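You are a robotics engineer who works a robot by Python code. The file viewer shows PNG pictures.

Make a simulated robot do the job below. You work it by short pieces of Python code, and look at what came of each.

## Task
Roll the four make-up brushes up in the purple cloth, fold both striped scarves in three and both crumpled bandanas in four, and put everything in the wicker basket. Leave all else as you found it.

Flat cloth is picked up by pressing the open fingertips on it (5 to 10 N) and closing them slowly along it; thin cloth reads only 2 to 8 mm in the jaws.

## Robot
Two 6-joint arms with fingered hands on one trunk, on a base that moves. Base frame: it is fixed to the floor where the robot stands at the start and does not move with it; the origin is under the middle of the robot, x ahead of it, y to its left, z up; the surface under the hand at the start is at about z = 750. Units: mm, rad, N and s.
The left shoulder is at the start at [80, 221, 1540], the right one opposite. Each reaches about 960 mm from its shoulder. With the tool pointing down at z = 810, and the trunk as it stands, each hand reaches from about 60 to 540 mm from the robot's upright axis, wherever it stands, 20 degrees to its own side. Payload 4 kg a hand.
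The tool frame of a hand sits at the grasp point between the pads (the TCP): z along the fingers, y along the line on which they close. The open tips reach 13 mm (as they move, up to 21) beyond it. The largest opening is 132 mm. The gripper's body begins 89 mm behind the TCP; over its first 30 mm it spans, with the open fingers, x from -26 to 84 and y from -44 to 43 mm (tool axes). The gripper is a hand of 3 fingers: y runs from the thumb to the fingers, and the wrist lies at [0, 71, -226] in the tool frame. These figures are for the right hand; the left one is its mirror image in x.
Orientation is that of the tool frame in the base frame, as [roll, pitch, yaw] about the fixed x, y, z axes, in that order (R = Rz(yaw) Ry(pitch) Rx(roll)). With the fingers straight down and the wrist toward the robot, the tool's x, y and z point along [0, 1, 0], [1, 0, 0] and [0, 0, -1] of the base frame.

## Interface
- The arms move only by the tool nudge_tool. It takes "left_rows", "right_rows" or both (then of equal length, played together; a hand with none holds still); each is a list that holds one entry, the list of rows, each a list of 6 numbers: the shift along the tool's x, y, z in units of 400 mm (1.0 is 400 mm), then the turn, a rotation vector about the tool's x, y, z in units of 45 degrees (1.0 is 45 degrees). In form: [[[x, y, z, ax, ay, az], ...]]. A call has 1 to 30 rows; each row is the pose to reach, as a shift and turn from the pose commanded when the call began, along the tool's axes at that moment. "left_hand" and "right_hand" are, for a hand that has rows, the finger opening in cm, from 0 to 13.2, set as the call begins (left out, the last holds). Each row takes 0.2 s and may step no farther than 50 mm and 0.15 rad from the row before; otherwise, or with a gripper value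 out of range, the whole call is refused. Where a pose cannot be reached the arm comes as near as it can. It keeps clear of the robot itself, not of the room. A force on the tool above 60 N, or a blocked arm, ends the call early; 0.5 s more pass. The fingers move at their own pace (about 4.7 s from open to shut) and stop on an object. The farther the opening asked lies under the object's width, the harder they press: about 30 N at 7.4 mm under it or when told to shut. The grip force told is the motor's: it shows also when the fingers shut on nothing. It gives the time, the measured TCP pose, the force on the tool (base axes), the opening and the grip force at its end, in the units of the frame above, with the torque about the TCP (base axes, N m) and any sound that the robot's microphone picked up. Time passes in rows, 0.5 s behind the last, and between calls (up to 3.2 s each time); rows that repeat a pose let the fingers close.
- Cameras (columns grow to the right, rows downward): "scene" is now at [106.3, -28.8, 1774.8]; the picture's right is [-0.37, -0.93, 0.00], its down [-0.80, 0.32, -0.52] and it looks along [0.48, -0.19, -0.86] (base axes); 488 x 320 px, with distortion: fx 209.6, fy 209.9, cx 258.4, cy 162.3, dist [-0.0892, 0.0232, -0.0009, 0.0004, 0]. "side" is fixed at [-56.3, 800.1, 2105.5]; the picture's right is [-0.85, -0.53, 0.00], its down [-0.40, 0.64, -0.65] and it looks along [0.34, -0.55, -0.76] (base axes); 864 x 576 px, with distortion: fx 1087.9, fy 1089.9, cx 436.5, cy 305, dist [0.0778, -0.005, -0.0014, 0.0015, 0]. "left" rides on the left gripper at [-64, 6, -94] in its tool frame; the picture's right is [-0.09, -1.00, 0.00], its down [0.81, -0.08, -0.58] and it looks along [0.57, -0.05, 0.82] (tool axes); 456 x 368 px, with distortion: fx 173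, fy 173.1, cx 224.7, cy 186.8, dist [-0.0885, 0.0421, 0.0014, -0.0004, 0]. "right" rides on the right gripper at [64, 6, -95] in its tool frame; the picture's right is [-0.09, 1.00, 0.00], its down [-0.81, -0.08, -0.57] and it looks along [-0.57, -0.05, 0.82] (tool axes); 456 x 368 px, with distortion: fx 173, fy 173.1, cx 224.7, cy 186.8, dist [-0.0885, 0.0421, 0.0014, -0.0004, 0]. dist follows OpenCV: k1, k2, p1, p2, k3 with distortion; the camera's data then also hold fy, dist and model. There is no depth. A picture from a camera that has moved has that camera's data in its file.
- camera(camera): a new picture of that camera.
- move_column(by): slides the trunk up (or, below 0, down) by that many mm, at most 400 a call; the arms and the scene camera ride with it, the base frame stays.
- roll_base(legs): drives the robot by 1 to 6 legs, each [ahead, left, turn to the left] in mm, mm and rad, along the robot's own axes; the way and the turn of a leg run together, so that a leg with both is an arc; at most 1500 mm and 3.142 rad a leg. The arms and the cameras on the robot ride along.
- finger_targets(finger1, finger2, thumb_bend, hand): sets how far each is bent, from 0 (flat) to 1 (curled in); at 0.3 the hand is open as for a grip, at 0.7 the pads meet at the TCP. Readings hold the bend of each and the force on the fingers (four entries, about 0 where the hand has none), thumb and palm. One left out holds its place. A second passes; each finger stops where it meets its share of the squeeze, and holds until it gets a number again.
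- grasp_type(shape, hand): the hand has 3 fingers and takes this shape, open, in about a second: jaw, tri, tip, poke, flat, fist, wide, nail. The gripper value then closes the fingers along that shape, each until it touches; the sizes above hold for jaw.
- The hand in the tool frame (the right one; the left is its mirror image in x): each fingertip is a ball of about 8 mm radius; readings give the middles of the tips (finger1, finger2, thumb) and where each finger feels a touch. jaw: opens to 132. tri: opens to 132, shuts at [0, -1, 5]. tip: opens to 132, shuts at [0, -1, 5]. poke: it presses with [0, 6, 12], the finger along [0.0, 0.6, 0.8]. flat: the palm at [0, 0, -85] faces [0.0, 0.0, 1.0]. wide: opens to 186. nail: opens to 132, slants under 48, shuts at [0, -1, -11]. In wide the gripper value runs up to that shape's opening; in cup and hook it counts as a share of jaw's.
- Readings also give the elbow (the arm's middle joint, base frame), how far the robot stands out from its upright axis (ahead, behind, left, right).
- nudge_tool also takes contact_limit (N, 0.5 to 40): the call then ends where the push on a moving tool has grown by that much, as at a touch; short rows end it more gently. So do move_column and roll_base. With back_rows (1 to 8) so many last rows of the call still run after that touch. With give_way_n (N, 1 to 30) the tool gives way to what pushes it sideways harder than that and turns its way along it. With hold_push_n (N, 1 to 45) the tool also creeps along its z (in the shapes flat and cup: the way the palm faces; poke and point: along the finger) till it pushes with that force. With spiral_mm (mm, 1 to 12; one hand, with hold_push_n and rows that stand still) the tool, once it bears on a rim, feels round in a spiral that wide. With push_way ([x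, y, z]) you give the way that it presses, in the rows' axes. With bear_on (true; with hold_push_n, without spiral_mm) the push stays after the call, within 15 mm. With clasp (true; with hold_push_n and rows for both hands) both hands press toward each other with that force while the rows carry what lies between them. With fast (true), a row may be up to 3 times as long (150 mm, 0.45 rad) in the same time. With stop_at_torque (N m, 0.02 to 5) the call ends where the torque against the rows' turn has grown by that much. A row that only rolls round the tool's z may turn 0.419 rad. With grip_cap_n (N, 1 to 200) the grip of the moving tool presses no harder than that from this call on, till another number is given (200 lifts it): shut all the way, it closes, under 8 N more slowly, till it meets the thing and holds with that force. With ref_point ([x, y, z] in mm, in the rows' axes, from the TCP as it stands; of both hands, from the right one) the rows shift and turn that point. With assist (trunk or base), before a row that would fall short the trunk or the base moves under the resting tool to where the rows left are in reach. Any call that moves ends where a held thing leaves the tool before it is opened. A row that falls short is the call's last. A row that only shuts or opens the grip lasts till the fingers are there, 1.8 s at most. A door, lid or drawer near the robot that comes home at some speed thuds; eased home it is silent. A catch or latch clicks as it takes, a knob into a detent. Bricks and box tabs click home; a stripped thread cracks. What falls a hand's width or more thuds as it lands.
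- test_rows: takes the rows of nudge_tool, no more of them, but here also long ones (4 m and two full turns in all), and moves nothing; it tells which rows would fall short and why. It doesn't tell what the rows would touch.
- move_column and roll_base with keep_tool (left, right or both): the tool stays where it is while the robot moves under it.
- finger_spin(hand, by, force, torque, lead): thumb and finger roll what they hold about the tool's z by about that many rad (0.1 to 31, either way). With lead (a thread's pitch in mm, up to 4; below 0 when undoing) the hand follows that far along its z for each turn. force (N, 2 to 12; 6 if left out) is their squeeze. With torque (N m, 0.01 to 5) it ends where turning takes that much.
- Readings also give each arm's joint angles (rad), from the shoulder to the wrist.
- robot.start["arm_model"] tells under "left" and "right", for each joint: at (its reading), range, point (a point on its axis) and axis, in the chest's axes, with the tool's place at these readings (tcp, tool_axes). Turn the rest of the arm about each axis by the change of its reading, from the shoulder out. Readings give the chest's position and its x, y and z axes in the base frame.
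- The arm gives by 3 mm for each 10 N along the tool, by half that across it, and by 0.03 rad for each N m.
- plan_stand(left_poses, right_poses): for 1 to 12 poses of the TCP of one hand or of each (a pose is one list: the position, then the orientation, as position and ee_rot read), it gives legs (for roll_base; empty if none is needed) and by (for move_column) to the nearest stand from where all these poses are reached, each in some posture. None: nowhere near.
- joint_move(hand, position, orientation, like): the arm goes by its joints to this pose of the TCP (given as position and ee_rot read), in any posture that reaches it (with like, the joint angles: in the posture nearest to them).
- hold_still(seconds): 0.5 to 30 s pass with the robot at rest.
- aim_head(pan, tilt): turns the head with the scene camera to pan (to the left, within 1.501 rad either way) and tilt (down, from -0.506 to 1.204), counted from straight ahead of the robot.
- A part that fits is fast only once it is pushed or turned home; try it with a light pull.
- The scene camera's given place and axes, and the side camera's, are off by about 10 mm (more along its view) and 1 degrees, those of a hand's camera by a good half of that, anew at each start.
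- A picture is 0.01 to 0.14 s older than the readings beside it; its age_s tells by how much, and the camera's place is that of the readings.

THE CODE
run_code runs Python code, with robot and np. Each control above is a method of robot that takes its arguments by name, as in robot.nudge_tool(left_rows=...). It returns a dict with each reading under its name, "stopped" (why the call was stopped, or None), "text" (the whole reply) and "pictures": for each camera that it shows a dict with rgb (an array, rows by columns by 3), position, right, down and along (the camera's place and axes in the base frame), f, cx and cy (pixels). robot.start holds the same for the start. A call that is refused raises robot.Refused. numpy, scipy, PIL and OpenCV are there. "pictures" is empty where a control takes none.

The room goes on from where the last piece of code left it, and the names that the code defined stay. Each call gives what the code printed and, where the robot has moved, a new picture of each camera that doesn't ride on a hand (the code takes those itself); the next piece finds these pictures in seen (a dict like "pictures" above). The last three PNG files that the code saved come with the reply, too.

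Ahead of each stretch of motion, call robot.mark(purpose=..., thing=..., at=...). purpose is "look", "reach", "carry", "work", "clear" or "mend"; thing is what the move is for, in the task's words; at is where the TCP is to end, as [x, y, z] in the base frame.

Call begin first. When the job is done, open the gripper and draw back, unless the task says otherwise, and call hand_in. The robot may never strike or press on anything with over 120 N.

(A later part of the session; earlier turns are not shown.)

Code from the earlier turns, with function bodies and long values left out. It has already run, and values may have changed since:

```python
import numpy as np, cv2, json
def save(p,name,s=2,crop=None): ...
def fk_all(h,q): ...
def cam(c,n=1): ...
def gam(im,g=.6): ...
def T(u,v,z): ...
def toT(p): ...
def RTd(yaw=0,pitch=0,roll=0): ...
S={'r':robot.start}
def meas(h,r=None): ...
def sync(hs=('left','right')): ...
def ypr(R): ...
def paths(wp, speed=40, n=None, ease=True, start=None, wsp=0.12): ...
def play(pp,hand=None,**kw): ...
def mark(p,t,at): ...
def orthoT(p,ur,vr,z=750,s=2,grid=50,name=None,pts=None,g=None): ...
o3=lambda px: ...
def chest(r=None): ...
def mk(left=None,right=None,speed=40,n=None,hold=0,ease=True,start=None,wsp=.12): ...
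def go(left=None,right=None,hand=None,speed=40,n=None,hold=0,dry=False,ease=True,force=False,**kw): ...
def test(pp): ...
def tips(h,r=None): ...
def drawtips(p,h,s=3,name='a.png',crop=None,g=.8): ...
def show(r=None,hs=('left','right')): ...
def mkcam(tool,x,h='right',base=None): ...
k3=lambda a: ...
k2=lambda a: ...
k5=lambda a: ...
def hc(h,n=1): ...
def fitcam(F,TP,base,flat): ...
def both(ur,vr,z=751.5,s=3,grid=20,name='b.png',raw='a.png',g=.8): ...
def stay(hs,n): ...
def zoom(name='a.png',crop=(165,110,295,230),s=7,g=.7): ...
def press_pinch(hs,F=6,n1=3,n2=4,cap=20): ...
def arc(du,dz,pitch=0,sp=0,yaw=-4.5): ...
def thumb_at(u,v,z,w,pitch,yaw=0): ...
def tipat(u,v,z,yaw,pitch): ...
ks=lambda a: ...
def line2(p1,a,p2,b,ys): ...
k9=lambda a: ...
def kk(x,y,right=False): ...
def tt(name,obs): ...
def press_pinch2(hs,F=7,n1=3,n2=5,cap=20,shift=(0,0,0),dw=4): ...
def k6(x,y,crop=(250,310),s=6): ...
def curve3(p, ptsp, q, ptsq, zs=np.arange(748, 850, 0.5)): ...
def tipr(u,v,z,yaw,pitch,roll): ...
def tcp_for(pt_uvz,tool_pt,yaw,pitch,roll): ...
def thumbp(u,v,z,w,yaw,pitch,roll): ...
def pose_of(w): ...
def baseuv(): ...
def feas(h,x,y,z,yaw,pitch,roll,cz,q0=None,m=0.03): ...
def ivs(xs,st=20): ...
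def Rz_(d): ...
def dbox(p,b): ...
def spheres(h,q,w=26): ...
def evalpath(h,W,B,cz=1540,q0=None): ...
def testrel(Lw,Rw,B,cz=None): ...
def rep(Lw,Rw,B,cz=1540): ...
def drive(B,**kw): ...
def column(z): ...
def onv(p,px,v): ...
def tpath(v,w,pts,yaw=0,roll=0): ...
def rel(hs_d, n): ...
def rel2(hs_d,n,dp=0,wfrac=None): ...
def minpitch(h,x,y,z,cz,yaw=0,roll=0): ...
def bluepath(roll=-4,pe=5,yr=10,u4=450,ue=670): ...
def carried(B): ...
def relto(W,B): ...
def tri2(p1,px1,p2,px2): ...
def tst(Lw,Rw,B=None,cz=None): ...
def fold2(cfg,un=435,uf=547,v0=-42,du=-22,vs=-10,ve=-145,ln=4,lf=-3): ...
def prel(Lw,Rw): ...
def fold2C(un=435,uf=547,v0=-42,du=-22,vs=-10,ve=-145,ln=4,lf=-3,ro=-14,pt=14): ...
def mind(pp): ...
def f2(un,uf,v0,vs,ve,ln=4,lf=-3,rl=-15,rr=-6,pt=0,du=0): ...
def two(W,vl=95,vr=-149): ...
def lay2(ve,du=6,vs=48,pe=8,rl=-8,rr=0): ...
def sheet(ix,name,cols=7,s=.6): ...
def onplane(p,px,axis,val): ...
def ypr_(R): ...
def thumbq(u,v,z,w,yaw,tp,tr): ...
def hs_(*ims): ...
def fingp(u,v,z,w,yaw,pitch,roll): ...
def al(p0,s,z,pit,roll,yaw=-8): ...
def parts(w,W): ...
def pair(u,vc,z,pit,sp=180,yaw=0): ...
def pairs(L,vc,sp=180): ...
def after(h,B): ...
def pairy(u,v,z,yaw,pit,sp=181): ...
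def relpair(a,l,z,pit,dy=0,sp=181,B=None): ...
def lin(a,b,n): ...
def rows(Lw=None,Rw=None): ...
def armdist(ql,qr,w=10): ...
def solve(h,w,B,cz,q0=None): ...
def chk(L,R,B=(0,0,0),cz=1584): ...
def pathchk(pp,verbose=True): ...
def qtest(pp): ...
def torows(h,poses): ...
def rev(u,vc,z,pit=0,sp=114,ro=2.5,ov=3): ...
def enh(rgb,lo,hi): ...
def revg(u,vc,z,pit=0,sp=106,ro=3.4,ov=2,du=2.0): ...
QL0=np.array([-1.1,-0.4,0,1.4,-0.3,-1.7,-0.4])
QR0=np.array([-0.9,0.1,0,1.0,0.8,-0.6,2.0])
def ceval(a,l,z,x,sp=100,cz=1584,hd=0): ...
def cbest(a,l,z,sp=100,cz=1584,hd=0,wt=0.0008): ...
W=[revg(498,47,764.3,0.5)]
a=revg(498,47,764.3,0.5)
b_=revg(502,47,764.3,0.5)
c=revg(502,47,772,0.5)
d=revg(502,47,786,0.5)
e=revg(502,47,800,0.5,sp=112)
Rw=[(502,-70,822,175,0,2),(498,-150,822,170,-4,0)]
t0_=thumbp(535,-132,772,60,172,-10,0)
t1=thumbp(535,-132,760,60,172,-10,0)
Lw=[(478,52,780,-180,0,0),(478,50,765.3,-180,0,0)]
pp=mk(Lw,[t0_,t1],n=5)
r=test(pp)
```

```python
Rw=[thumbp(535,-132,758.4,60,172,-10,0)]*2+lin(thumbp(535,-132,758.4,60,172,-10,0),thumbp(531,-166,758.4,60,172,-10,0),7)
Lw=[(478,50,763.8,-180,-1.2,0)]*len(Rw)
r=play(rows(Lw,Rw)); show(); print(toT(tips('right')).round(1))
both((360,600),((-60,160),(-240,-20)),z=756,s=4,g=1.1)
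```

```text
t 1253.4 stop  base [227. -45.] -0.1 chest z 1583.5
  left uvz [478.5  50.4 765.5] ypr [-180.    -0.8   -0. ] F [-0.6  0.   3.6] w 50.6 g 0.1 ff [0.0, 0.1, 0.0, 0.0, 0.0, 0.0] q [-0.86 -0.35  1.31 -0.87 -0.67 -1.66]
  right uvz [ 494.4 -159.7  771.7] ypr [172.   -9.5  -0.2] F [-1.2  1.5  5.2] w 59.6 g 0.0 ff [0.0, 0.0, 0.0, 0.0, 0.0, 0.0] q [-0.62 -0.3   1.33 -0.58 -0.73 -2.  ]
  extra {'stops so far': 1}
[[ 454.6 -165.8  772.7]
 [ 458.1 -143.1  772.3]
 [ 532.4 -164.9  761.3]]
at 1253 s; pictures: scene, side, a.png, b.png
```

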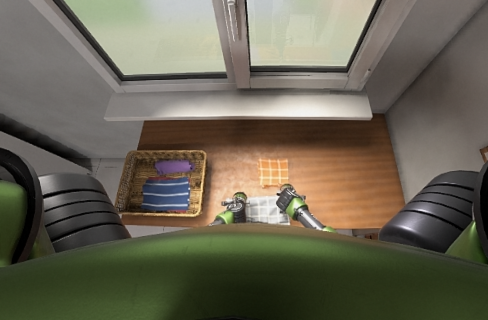

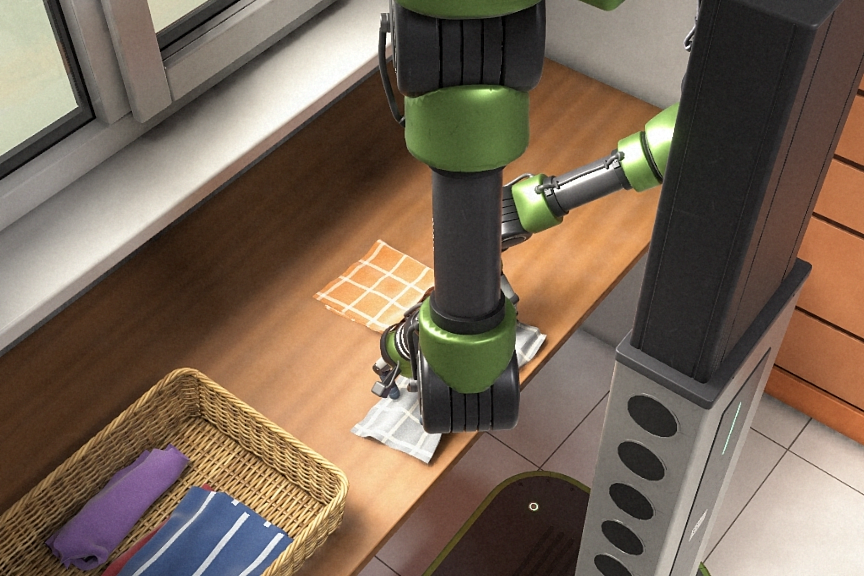

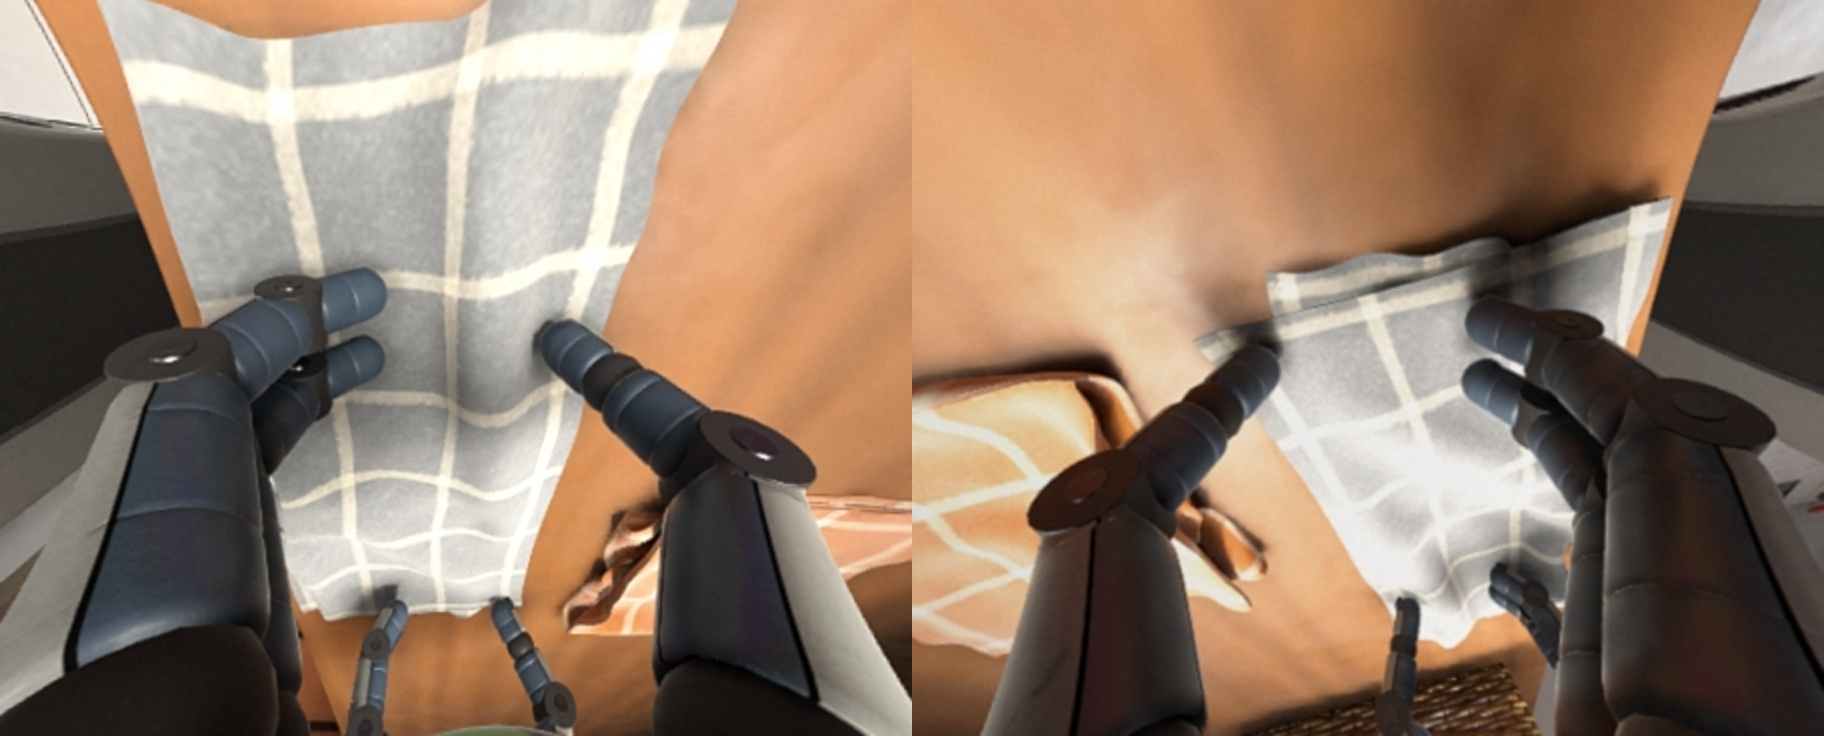

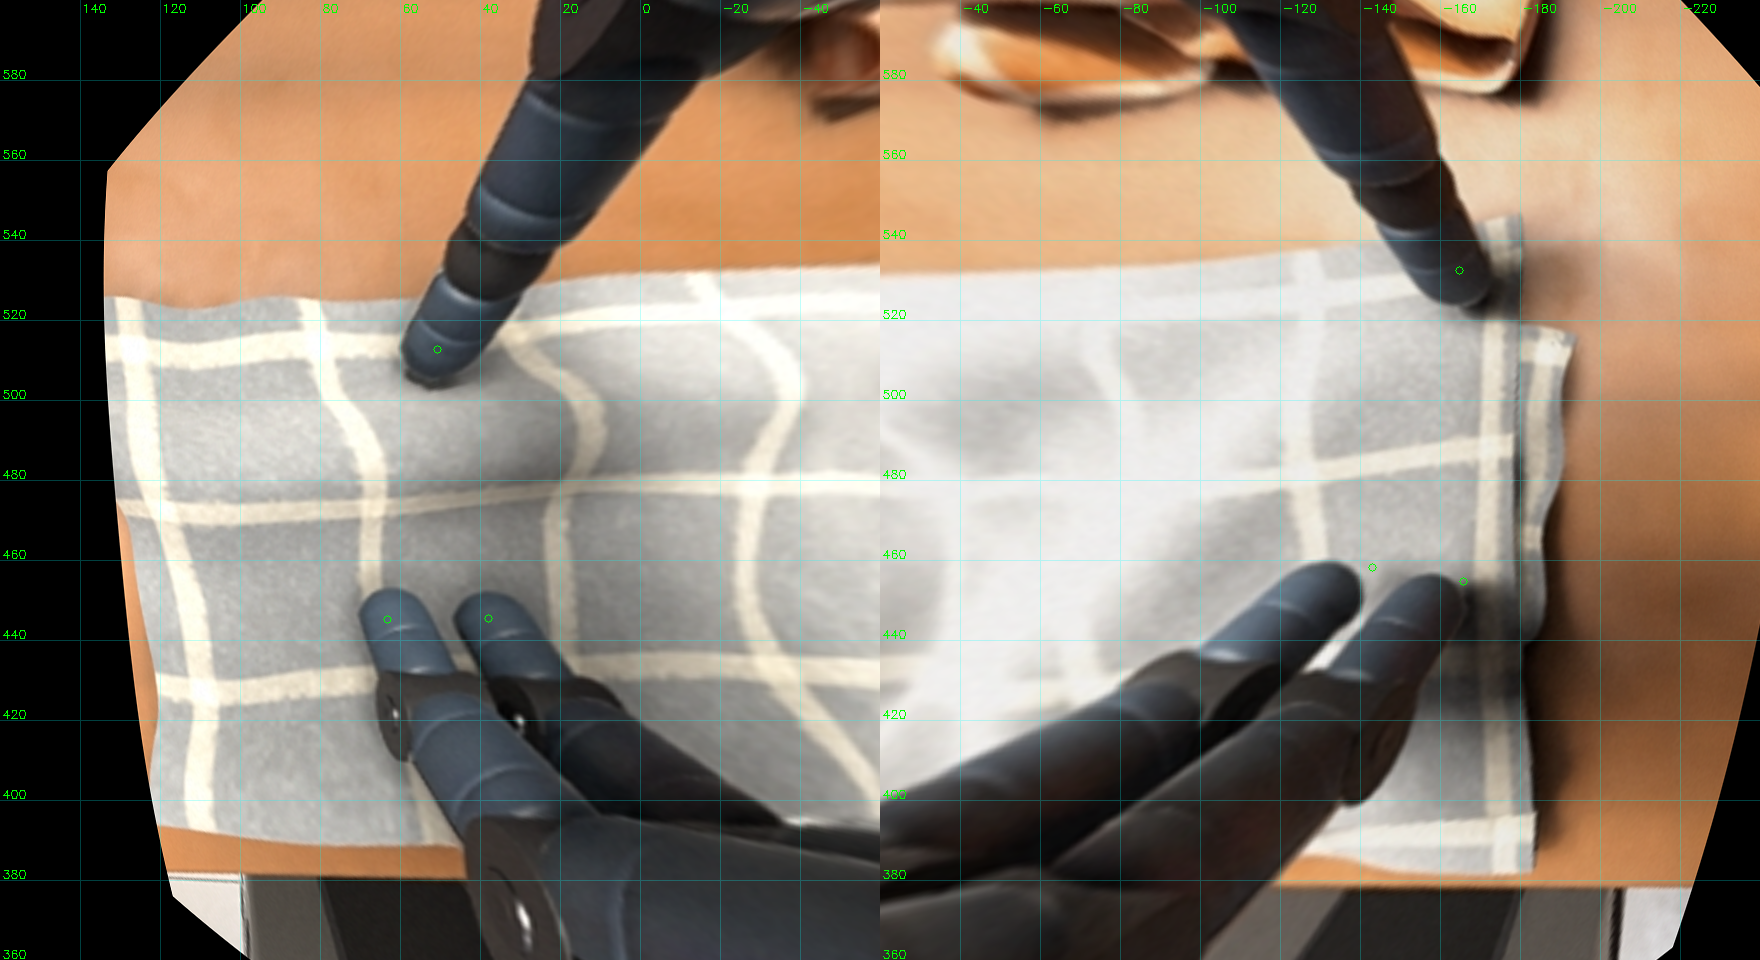

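```python
def cpair(uc,v,z,sp=86,pl=5,pr=-3,rl=0,rr=0,yo=7):
    return (uc-sp/2,v,z,-90-yo,pl,rl),(uc+sp/2,v,z,-90+yo,pr,rr)
L1=[(478,52,790,-178,0,0),(470,85,830,-160,2,0),(460,120,850,-135,5,0)]
R1=[(496,-165,795,168,-6,0),(505,-170,835,120,0,0),(520,-165,860,50,8,0)]
pp=mk(L1,R1,speed=30,wsp=.14); r=test(pp); pathchk(pp)
Bn=(227,-165,0)
dv=Bn[1]+45
L2=[(460,120+dv,850,-135,5,0),(435,0,845,-115,6,0),(415,-15,830,-102,6,0),cpair(452,-22,802)[0]]
R2=[(520,-165+dv,860,50,8,0),(545,-215,855,-10,8,0),(545,-90,835,-62,2,0),cpair(452,-22,802)[1]]
for a,b_ in zip(L2,R2): print(chk(a,b_,B=Bn))
print(chk(*cpair(452,-22,762),B=Bn))
print(tst(L1+L2[1:]+[cpair(452,-22,762)[0]],R1+R2[1:]+[cpair(452,-22,762)[1]],Bn))
```

```text
test 18 rows: ['every row is in reach']
ok 1 mg 0.12 d [83, 79, 74, 70, 67, 65, 63, 61, 64, 67, 72, 76, 82, 88, 94, 100, 105, 107] q5min 0.7
11 mg 0.61 0.12 d 107 wr-wr qL [-0.9 -0.5  1.7 -0.8 -1.3 -1.2] qR [-0.6 -0.2  1.5 -0.3 -1.9 -0.3]
11 mg 0.46 0.25 d 119 wr-w2 qL [-1.  -0.5  1.7 -0.7 -1.5 -0.8] qR [-0.5 -0.1  1.4  0.4 -1.8  0.7]
11 mg 0.34 0.86 d 69 body-body qL [-1.1 -0.5  1.6 -0.5 -1.7 -0.6] qR [-0.7  0.   1.2  0.7 -1.1  1.5]
11 mg 0.37 0.92 d 11 wr-wr qL [-1.1 -0.4  1.5 -0.4 -1.6 -0.5] qR [-0.9  0.1  1.   0.8 -0.7  1.9]
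10 mg 0.48 0.00 d 219 sh-ua qL [-1.1 -0.3  1.3 -0.4 -1.5 -0.4] qR [-0.7  2.2  0.   1.2 -1.  -3. ]
['every row is in reach']
at 1253 s; pictures: scene, side
```

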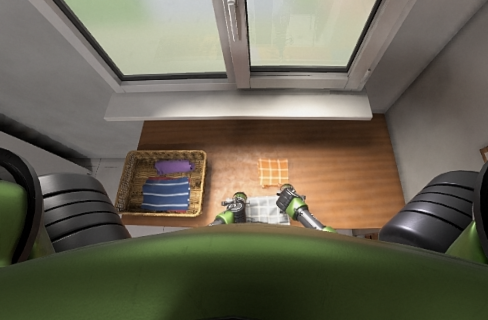

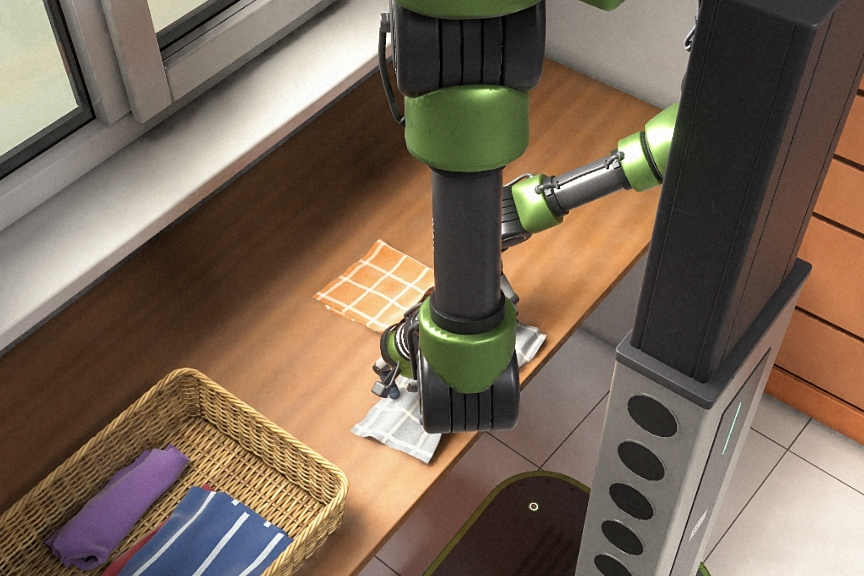

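```python
mark('mend','grey bandana',(452,-22,771))
play({h:pp[h][:3] for h in pp})
play({h:pp[h][3:] for h in pp},hand={'left':44,'right':44})
r=drive((227,-165,-0.1)); show()
p=cam('side',4); orthoT(p,(340,640),(-240,200),755,3,20,'c.png')
pp=mk(L2[1:],R2[1:],speed=30,wsp=.14); r=test(pp); o=pathchk(pp); print(mind(pp))
if 'every row' in r['text'] and o[:,2].min()>5:
    play(pp); show()
    both((360,580),((-200,160),(-200,160)),z=756,s=2.5,g=1.1)
```

```text
t 1260.4 stop  base [ 224. -163.] -0.0 chest z 1583.5
  left uvz [460.1   2.3 849.8] ypr [-1.353e+02  5.300e+00 -1.000e-01] F [-0.7 -1.7  0. ] w 42.8 g 0.1 ff [0.1, 0.1, 0.0, 0.0, 0.1, 0.1] q [-0.88 -0.54  1.7  -0.81 -1.29 -1.16]
  right uvz [ 519.3 -283.8  860.1] ypr [50.   7.9 -0.2] F [-0.6 -0.2  0.2] w 43.5 g 0.1 ff [0.0, 0.1, 0.0, 0.0, 0.0, 0.0] q [-0.59 -0.22  1.55 -0.26 -1.89 -0.26]
  extra {'stops so far': 1}
test 19 rows: ['every row is in reach']
ok 1 mg 0.09 d [112, 119, 126, 130, 128, 127, 126, 122, 116, 106, 88, 74, 67, 70, 70, 59, 39, 21, 11] q5min 0.74
[164 157 151 145 142 140 138 138 123 104  87  73  67  69  71  64  51  36
  29]
t 1264.6 stop  base [ 224. -163.] -0.0 chest z 1583.5
  left uvz [409.7 -22.6 802. ] ypr [-97.    5.2   0.3] F [ 0.  -0.2  0.6] w 42.8 g 0.1 ff [0.1, 0.1, 0.0, 0.0, 0.1, 0.0] q [-1.1  -0.4   1.47 -0.44 -1.65 -0.47]
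  right uvz [495.9 -22.8 802.5] ypr [-83.   -3.   -0.3] F [-0.3 -0.   0. ] w 43.5 g 0.1 ff [0.0, 0.1, 0.0, 0.0, 0.1, 0.0] q [-0.94  0.09  1.02  0.77 -0.74  1.92]
  extra {'stops so far': 1}
at 1265 s; pictures: scene, side, c.png, a.png, b.png
```

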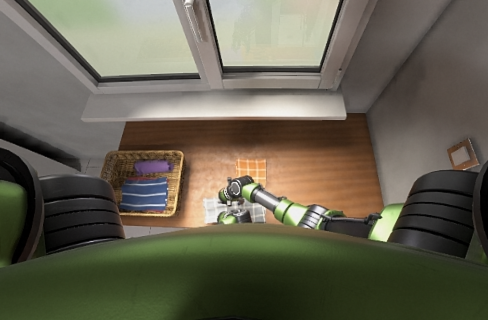

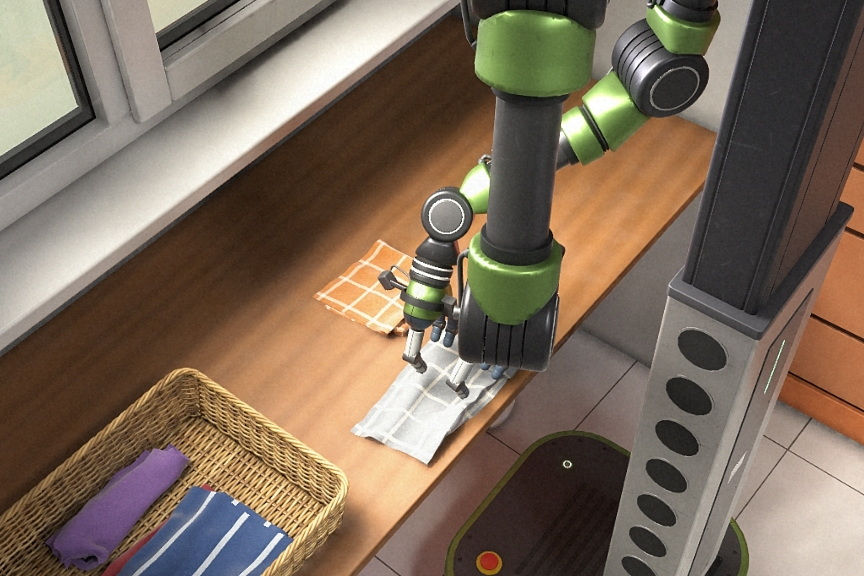

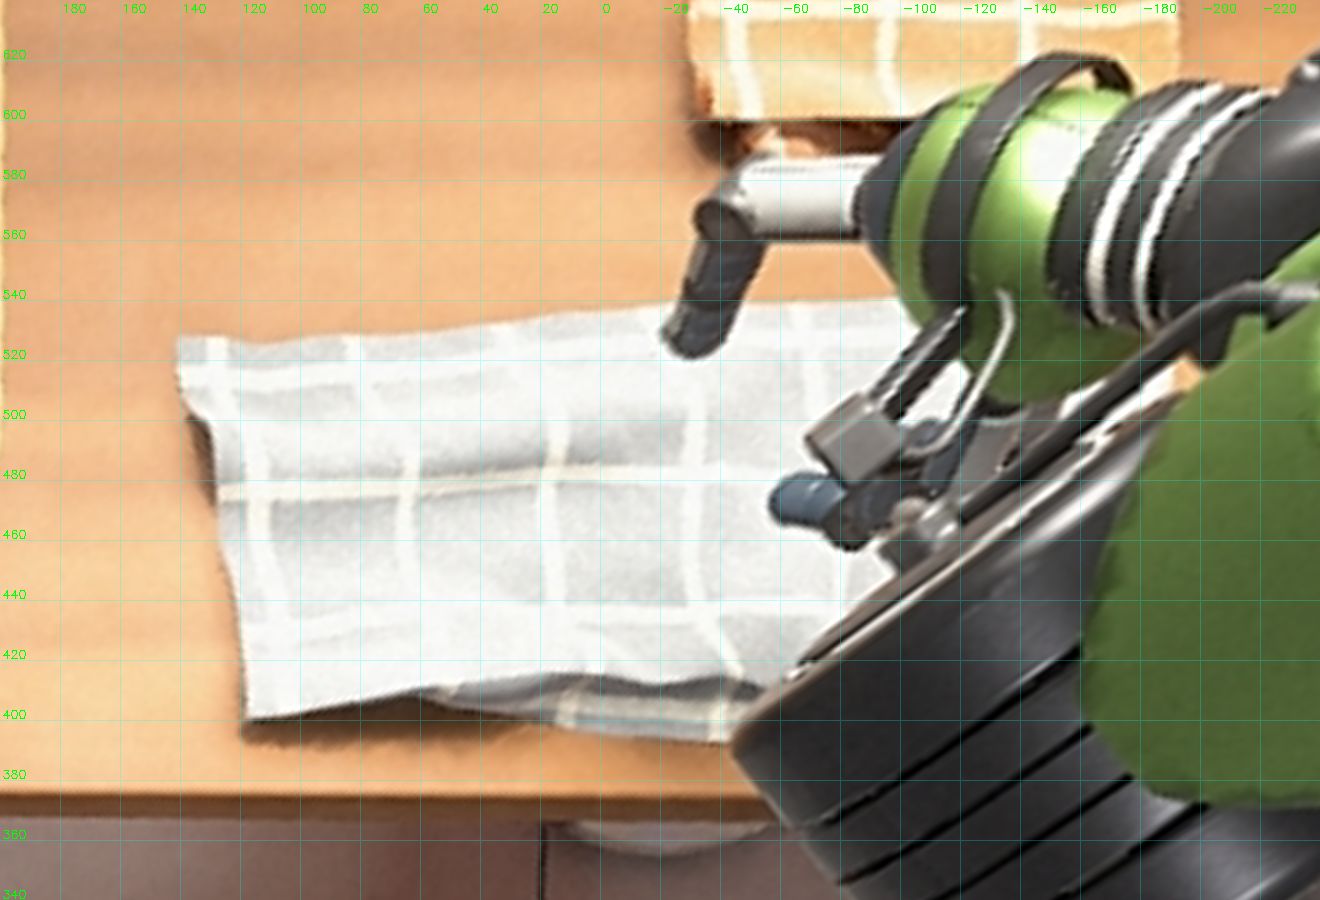

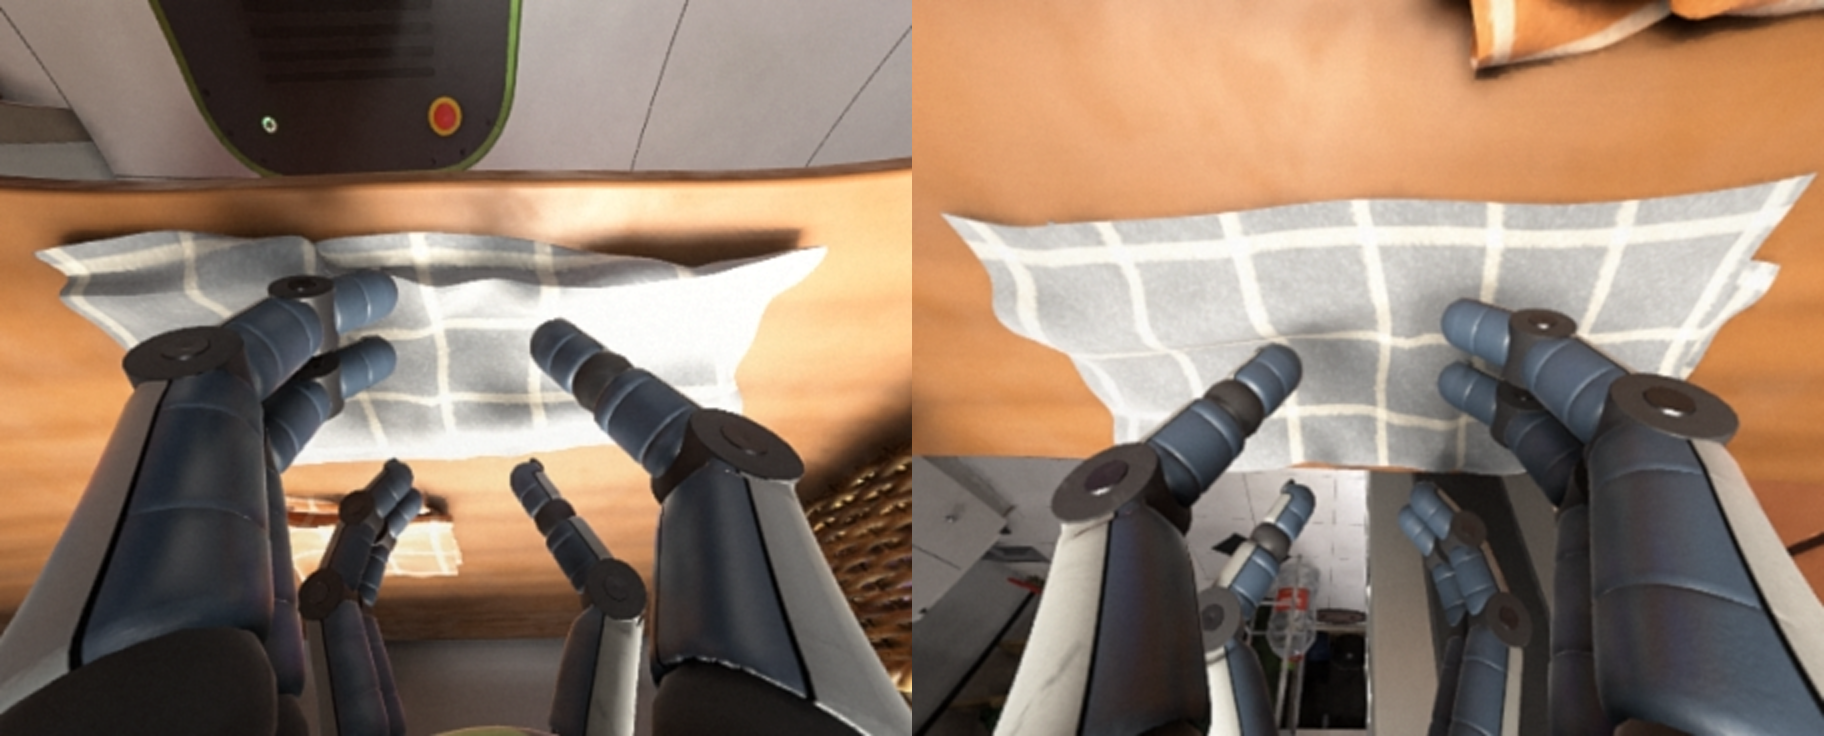

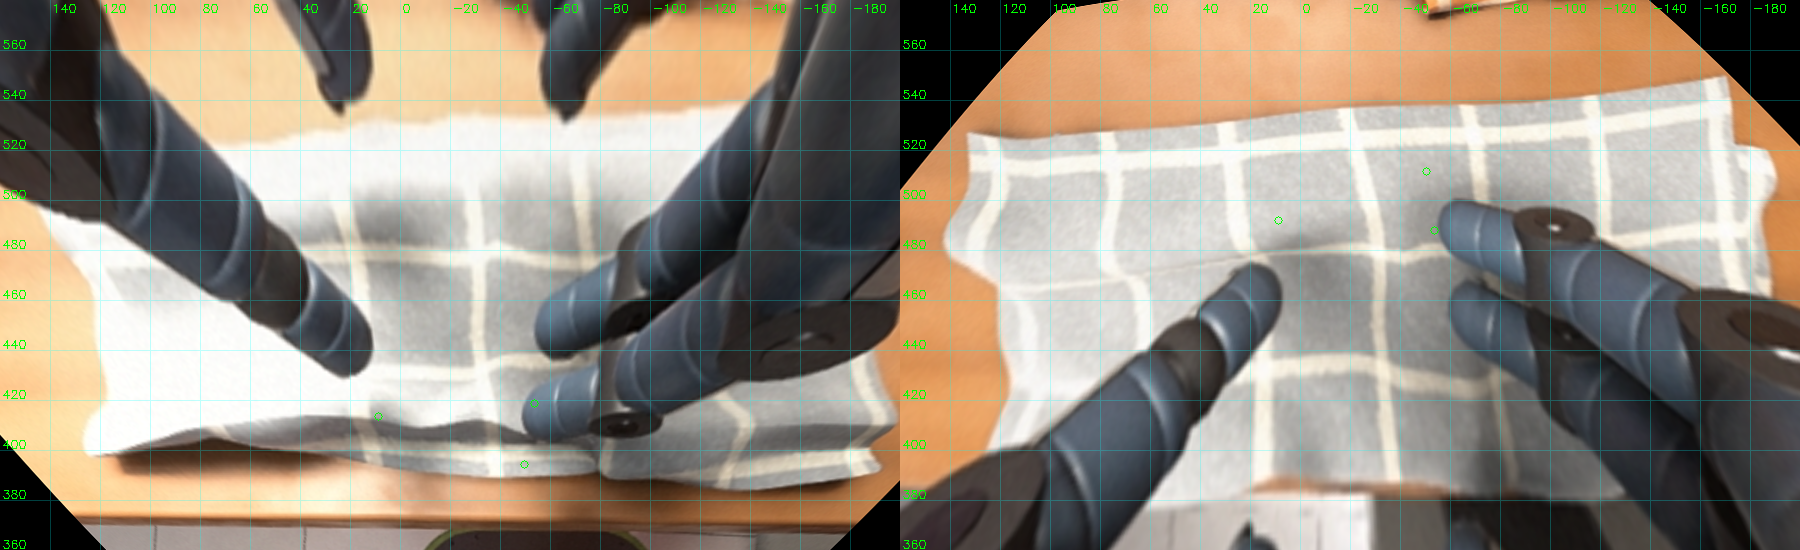

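```python
Lp=(413,-33.5,774,-92,6,0);Rp=(492.5,-25,772,-77,-4,0)
pp=mk([Lp],[Rp],n=4); r=test(pp); o=pathchk(pp); print(mind(pp))
if 'every row' in r['text'] and o[:,2].min()>5:
    play(pp,hand={'left':49,'right':49}); show(); print(toT(tips('left')).round(1),toT(tips('right')).round(1))
    press_pinch(['left','right'],F=8,n1=5,n2=10)
    both(None,None,g=1.1)
    p=cam('side',4); save(p,'c.png',5,(350,310,560,470))
```

```text
test 4 rows: ['every row is in reach']
ok 1 mg 0.37 d [11, 11, 11, 11] q5min 0.74
[28 27 27 26]
t 1265.8 stop  base [ 224. -163.] -0.0 chest z 1583.5
  left uvz [412.9 -34.4 774.1] ypr [-91.9   5.9   0.2] F [-0.1 -0.7  0.6] w 48.3 g 0.0 ff [0.0, 0.0, 0.1, 0.1, 0.0, 0.0] q [-1.09 -0.32  1.32 -0.4  -1.6  -0.36]
  right uvz [492.8 -26.1 771.9] ypr [-77.   -4.   -0.1] F [-0.2  0.2  0.1] w 47.2 g 0.0 ff [0.0, 0.0, 0.1, 0.0, 0.0, 0.0] q [-0.92  0.18  0.79  0.92 -0.74  1.65]
  extra {'stops so far': 1}
[[401.  -64.9 766.2]
 [424.7 -66.4 770.2]
 [414.4  -1.7 770.7]] [[511.6 -54.  765. ]
 [488.2 -58.8 766.7]
 [485.3   6.3 768.7]]
t 1272.2 stop  base [ 224. -163.] -0.0 chest z 1583.4
  left uvz [414.6 -35.2 765.3] ypr [-91.9   6.    0.2] F [ 1.  -0.8  7.6] w 0.6 g 19.3 ff [0.0, 0.0, 0.0, 0.0, 0.0, 0.0] q [-1.09 -0.3   1.27 -0.4  -1.57 -0.35]
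  right uvz [491.9 -25.6 764.9] ypr [-77.2  -3.9   0. ] F [-1.7 -1.1  8. ] w 0.0 g 19.5 ff [0.2, 0.0, 0.1, 0.0, 0.0, 0.1] q [-0.92  0.2   0.72  0.96 -0.71  1.61]
  extra {'left_mean force': [0.53, -1.19, 7.38], 'right_mean force': [-1.86, -0.94, 7.77], 'stops so far': 1}
at 1272 s; pictures: scene, side, a.png, c.png
```

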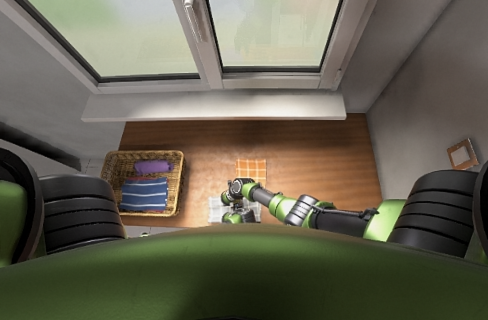

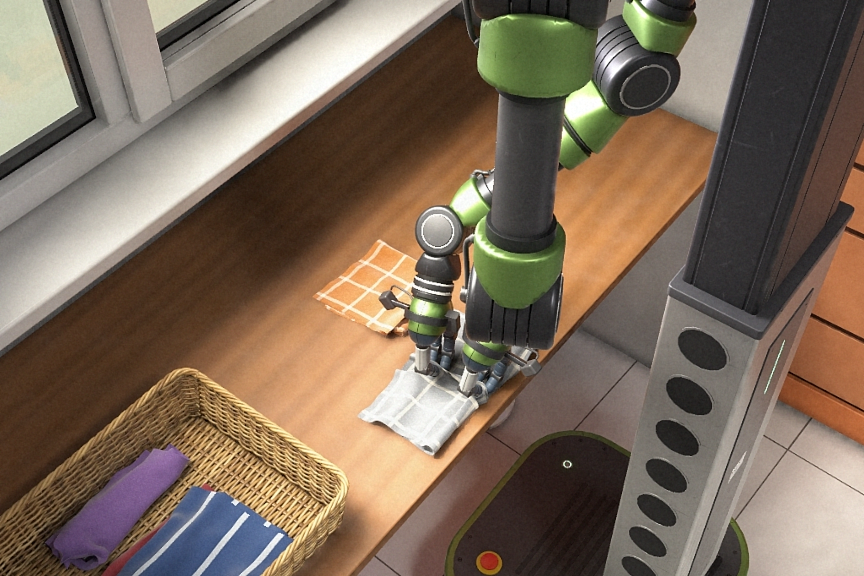

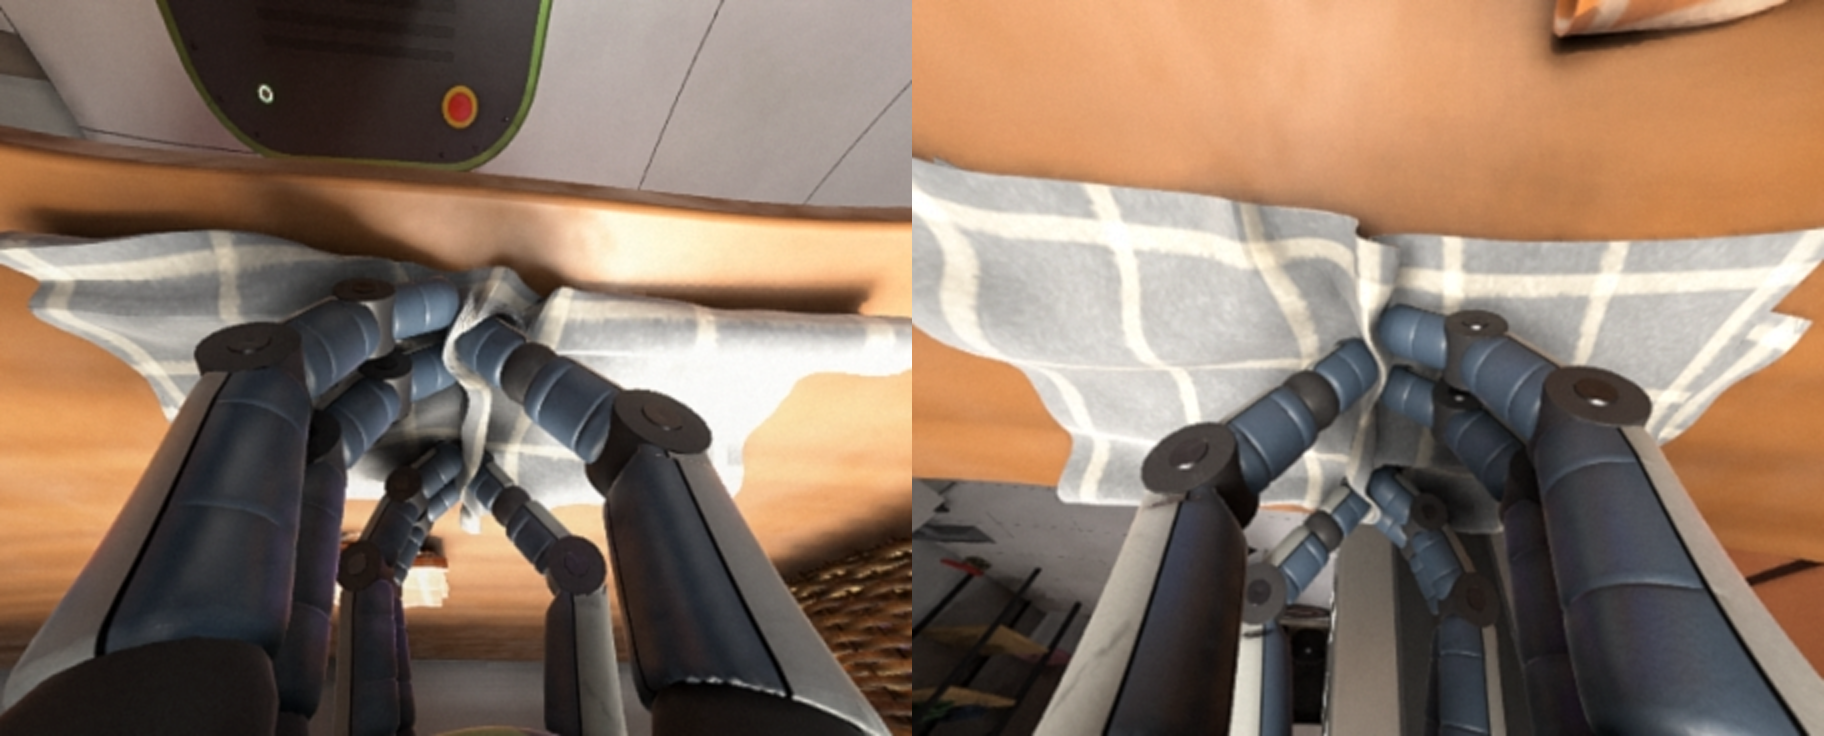

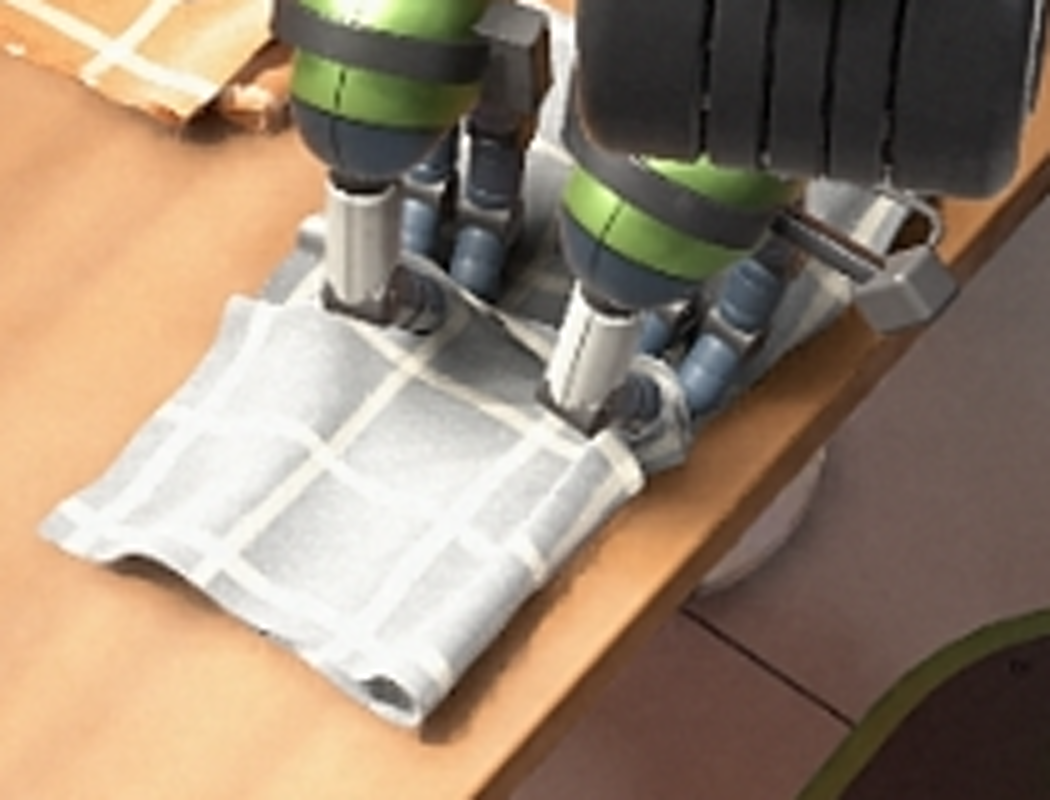

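```python
mark('work','grey bandana',(470,-10,940))
def cg(uc,v,z,pl=6,pr=-4,rl=0,rr=0,dy=0,sp=77.5,sk=9.6):
    # grey held on its middle line; dy turns the pair about the vertical
    d=Rz_(dy)@np.array([sp/2,sk/2,0])
    return (uc-d[0],v-d[1],z,-92+dy,pl,rl),(uc+d[0],v+d[1],z,-77+dy,pr,rr)
W=[cg(453.3,-30,780),cg(456,-29,835,7,-3,-3,-1)]
pp=mk([w[0] for w in W],[w[1] for w in W],speed=16); r=test(pp); o=pathchk(pp)
if 'every row' in r['text'] and o[:,2].min()>5:
    play(pp); show()
    both(None,None,g=1.0)
    p=cam('side',4); save(p,'c.png',5,(350,290,560,460))
```

```text
test 7 rows: ['every row is in reach']
ok 1 mg 0.32 d [9, 8, 7, 6, 5, 5, 5] q5min 0.72
at 1272 s; pictures: scene, side
```

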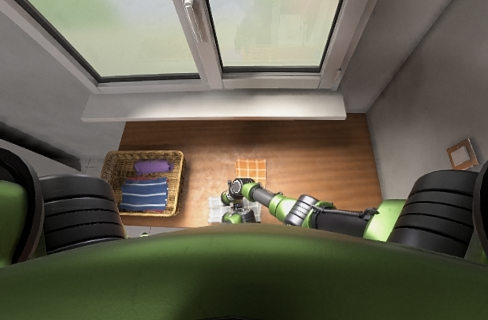

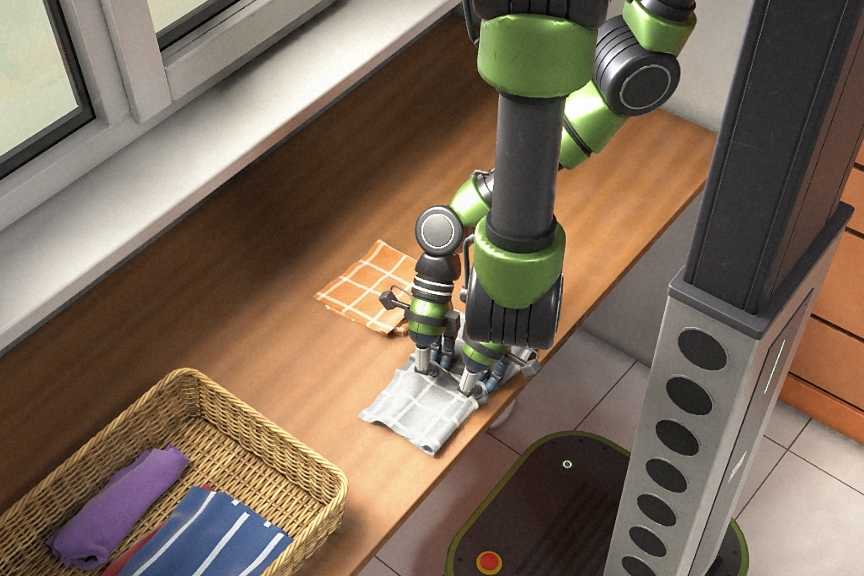

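```python
def pev(W,B,cz=1584):
    ql,ol,ml=solve('left',W[0],B,cz,QL0.copy()); qr,orr,mr=solve('right',W[1],B,cz,QR0.copy())
    d=armdist(ql,qr)
    return (round(ml,2) if ol else -1),(round(mr,2) if orr else -1),round(d[0]),d[1]+'-'+d[2],round(abs(qr[5]),2)
B0=(224,-163,0)
for z,uc,v,pl,pr,rl,rr,dy in [(835,456,-29,7,-4,0,0,0),(835,456,-29,7,-4,-3,-3,-3),(900,465,-15,8,-3,-5,-5,-6),(960,475,0,9,-2,-9,-9,-6),(1020,485,15,10,-1,-13,-13,-6),(1020,485,15,10,-1,-13,-8,-6),(1020,485,60,9,-2,-8,-8,-6),(1020,485,90,8,-3,-3,-3,-6)]:
    print(z,uc,v,pl,pr,rl,rr,dy,pev(cg(uc,v,z,pl,pr,rl,rr,dy,sp=77),B0))
print('basket')
for Bb in [(285,215,0),(300,225,0)]:
  for z,uc,v,pl,pr,rl,rr,dy in [(1020,545,440,8,-3,-5,-5,-6),(940,545,465,7,-4,0,0,-6),(880,545,435,7,-4,5,5,-6),(820,545,375,7,-4,12,12,-6),(790,545,340,7,-4,20,20,-6),(790,545,340,7,-4,0,0,-6)]:
    print(Bb,z,uc,v,pl,pr,rl,rr,dy,pev(cg(uc,v,z,pl,pr,rl,rr,dy,sp=77),Bb))
```

```text
835 456 -29 7 -4 0 0 0 (np.float64(0.26), np.float64(0.96), 1, 'wr-fa2', np.float64(0.91))
835 456 -29 7 -4 -3 -3 -3 (np.float64(0.33), np.float64(0.93), 7, 'wr-fa2', np.float64(0.9))
900 465 -15 8 -3 -5 -5 -6 (np.float64(0.28), np.float64(0.74), 9, 'wr-fa2', np.float64(1.05))
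960 475 0 9 -2 -9 -9 -6 (np.float64(0.31), np.float64(0.6), 11, 'body-body', np.float64(1.24))
1020 485 15 10 -1 -13 -13 -6 (np.float64(0.23), np.float64(0.51), 11, 'body-body', np.float64(1.42))
1020 485 15 10 -1 -13 -8 -6 (np.float64(0.23), np.float64(0.55), 11, 'body-body', np.float64(1.37))
1020 485 60 9 -2 -8 -8 -6 (np.float64(0.23), np.float64(0.51), 11, 'body-body', np.float64(1.32))
1020 485 90 8 -3 -3 -3 -6 (np.float64(0.24), np.float64(0.53), 11, 'body-body', np.float64(1.23))
basket
(285, 215, 0) 1020 545 440 8 -3 -5 -5 -6 (np.float64(0.24), np.float64(0.53), 11, 'body-body', np.float64(1.29))
(285, 215, 0) 940 545 465 7 -4 0 0 -6 (np.float64(0.46), np.float64(0.7), 11, 'body-body', np.float64(1.0))
(285, 215, 0) 880 545 435 7 -4 5 5 -6 (np.float64(0.37), np.float64(0.91), 11, 'body-body', np.float64(0.84))
(285, 215, 0) 820 545 375 7 -4 12 12 -6 (np.float64(0.21), np.float64(0.95), 6, 'wr-fa2', np.float64(0.78))
(285, 215, 0) 790 545 340 7 -4 20 20 -6 (np.float64(0.15), np.float64(0.79), 5, 'wr-fa2', np.float64(0.86))
(285, 215, 0) 790 545 340 7 -4 0 0 -6 (np.float64(0.43), np.float64(0.85), 9, 'wr-fa2', np.float64(0.77))
(300, 225, 0) 1020 545 440 8 -3 -5 -5 -6 (np.float64(0.23), np.float64(0.51), 11, 'body-body', np.float64(1.3))
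(300, 225, 0) 940 545 465 7 -4 0 0 -6 (np.float64(0.43), np.float64(0.67), 11, 'body-body', np.float64(1.01))
(300, 225, 0) 880 545 435 7 -4 5 5 -6 (np.float64(0.3), np.float64(0.89), 11, 'body-body', np.float64(0.84))
(300, 225, 0) 820 545 375 7 -4 12 12 -6 (np.float64(0.16), np.float64(1.02), 6, 'wr-fa2', np.float64(0.78))
(300, 225, 0) 790 545 340 7 -4 20 20 -6 (np.float64(0.12), np.float64(0.86), 4, 'wr-fa2', np.float64(0.86))
(300, 225, 0) 790 545 340 7 -4 0 0 -6 (np.float64(0.39), np.float64(0.93), 10, 'wr-fa2', np.float64(0.77))
at 1272 s; pictures: none, as the robot has not moved
```

```python
W=[cg(453.3,-30,780,6.3,-4,-0.5,-0.5,-0.5,sp=77.2),cg(456,-27,838,7,-4,-4,-4,-4,sp=76.6)]
pp=mk([w[0] for w in W],[w[1] for w in W],speed=16); r=test(pp); o=pathchk(pp)
if 'every row' in r['text'] and o[:,2].min()>5:
    play(pp); show()
    both(None,None,g=1.0)
    p=cam('side',4); save(p,'c.png',5,(350,290,560,460))
```

```text
test 7 rows: ['every row is in reach']
ok 1 mg 0.35 d [9, 9, 8, 8, 8, 8, 8] q5min 0.72
t 1274.1 stop  base [ 224. -163.] -0.0 chest z 1583.5
  left uvz [417.1 -27.6 837.6] ypr [-95.8   6.9  -3.8] F [ 1.2 -0.4 -0.6] w 0.0 g 20.4 ff [0.0, 0.0, 0.0, 0.0, 0.1, 0.1] q [-1.05 -0.48  1.65 -0.44 -1.66 -0.5 ]
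  right uvz [494.4 -25.  838. ] ypr [-80.6  -4.3  -3.9] F [-2.6  0.1 -1.1] w 0.0 g 20.3 ff [0.0, 0.0, 0.0, 0.0, 0.1, 0.1] q [-0.95  0.07  1.18  0.64 -0.91  2.07]
  extra {'stops so far': 1}
at 1274 s; pictures: scene, side, a.png, c.png
```

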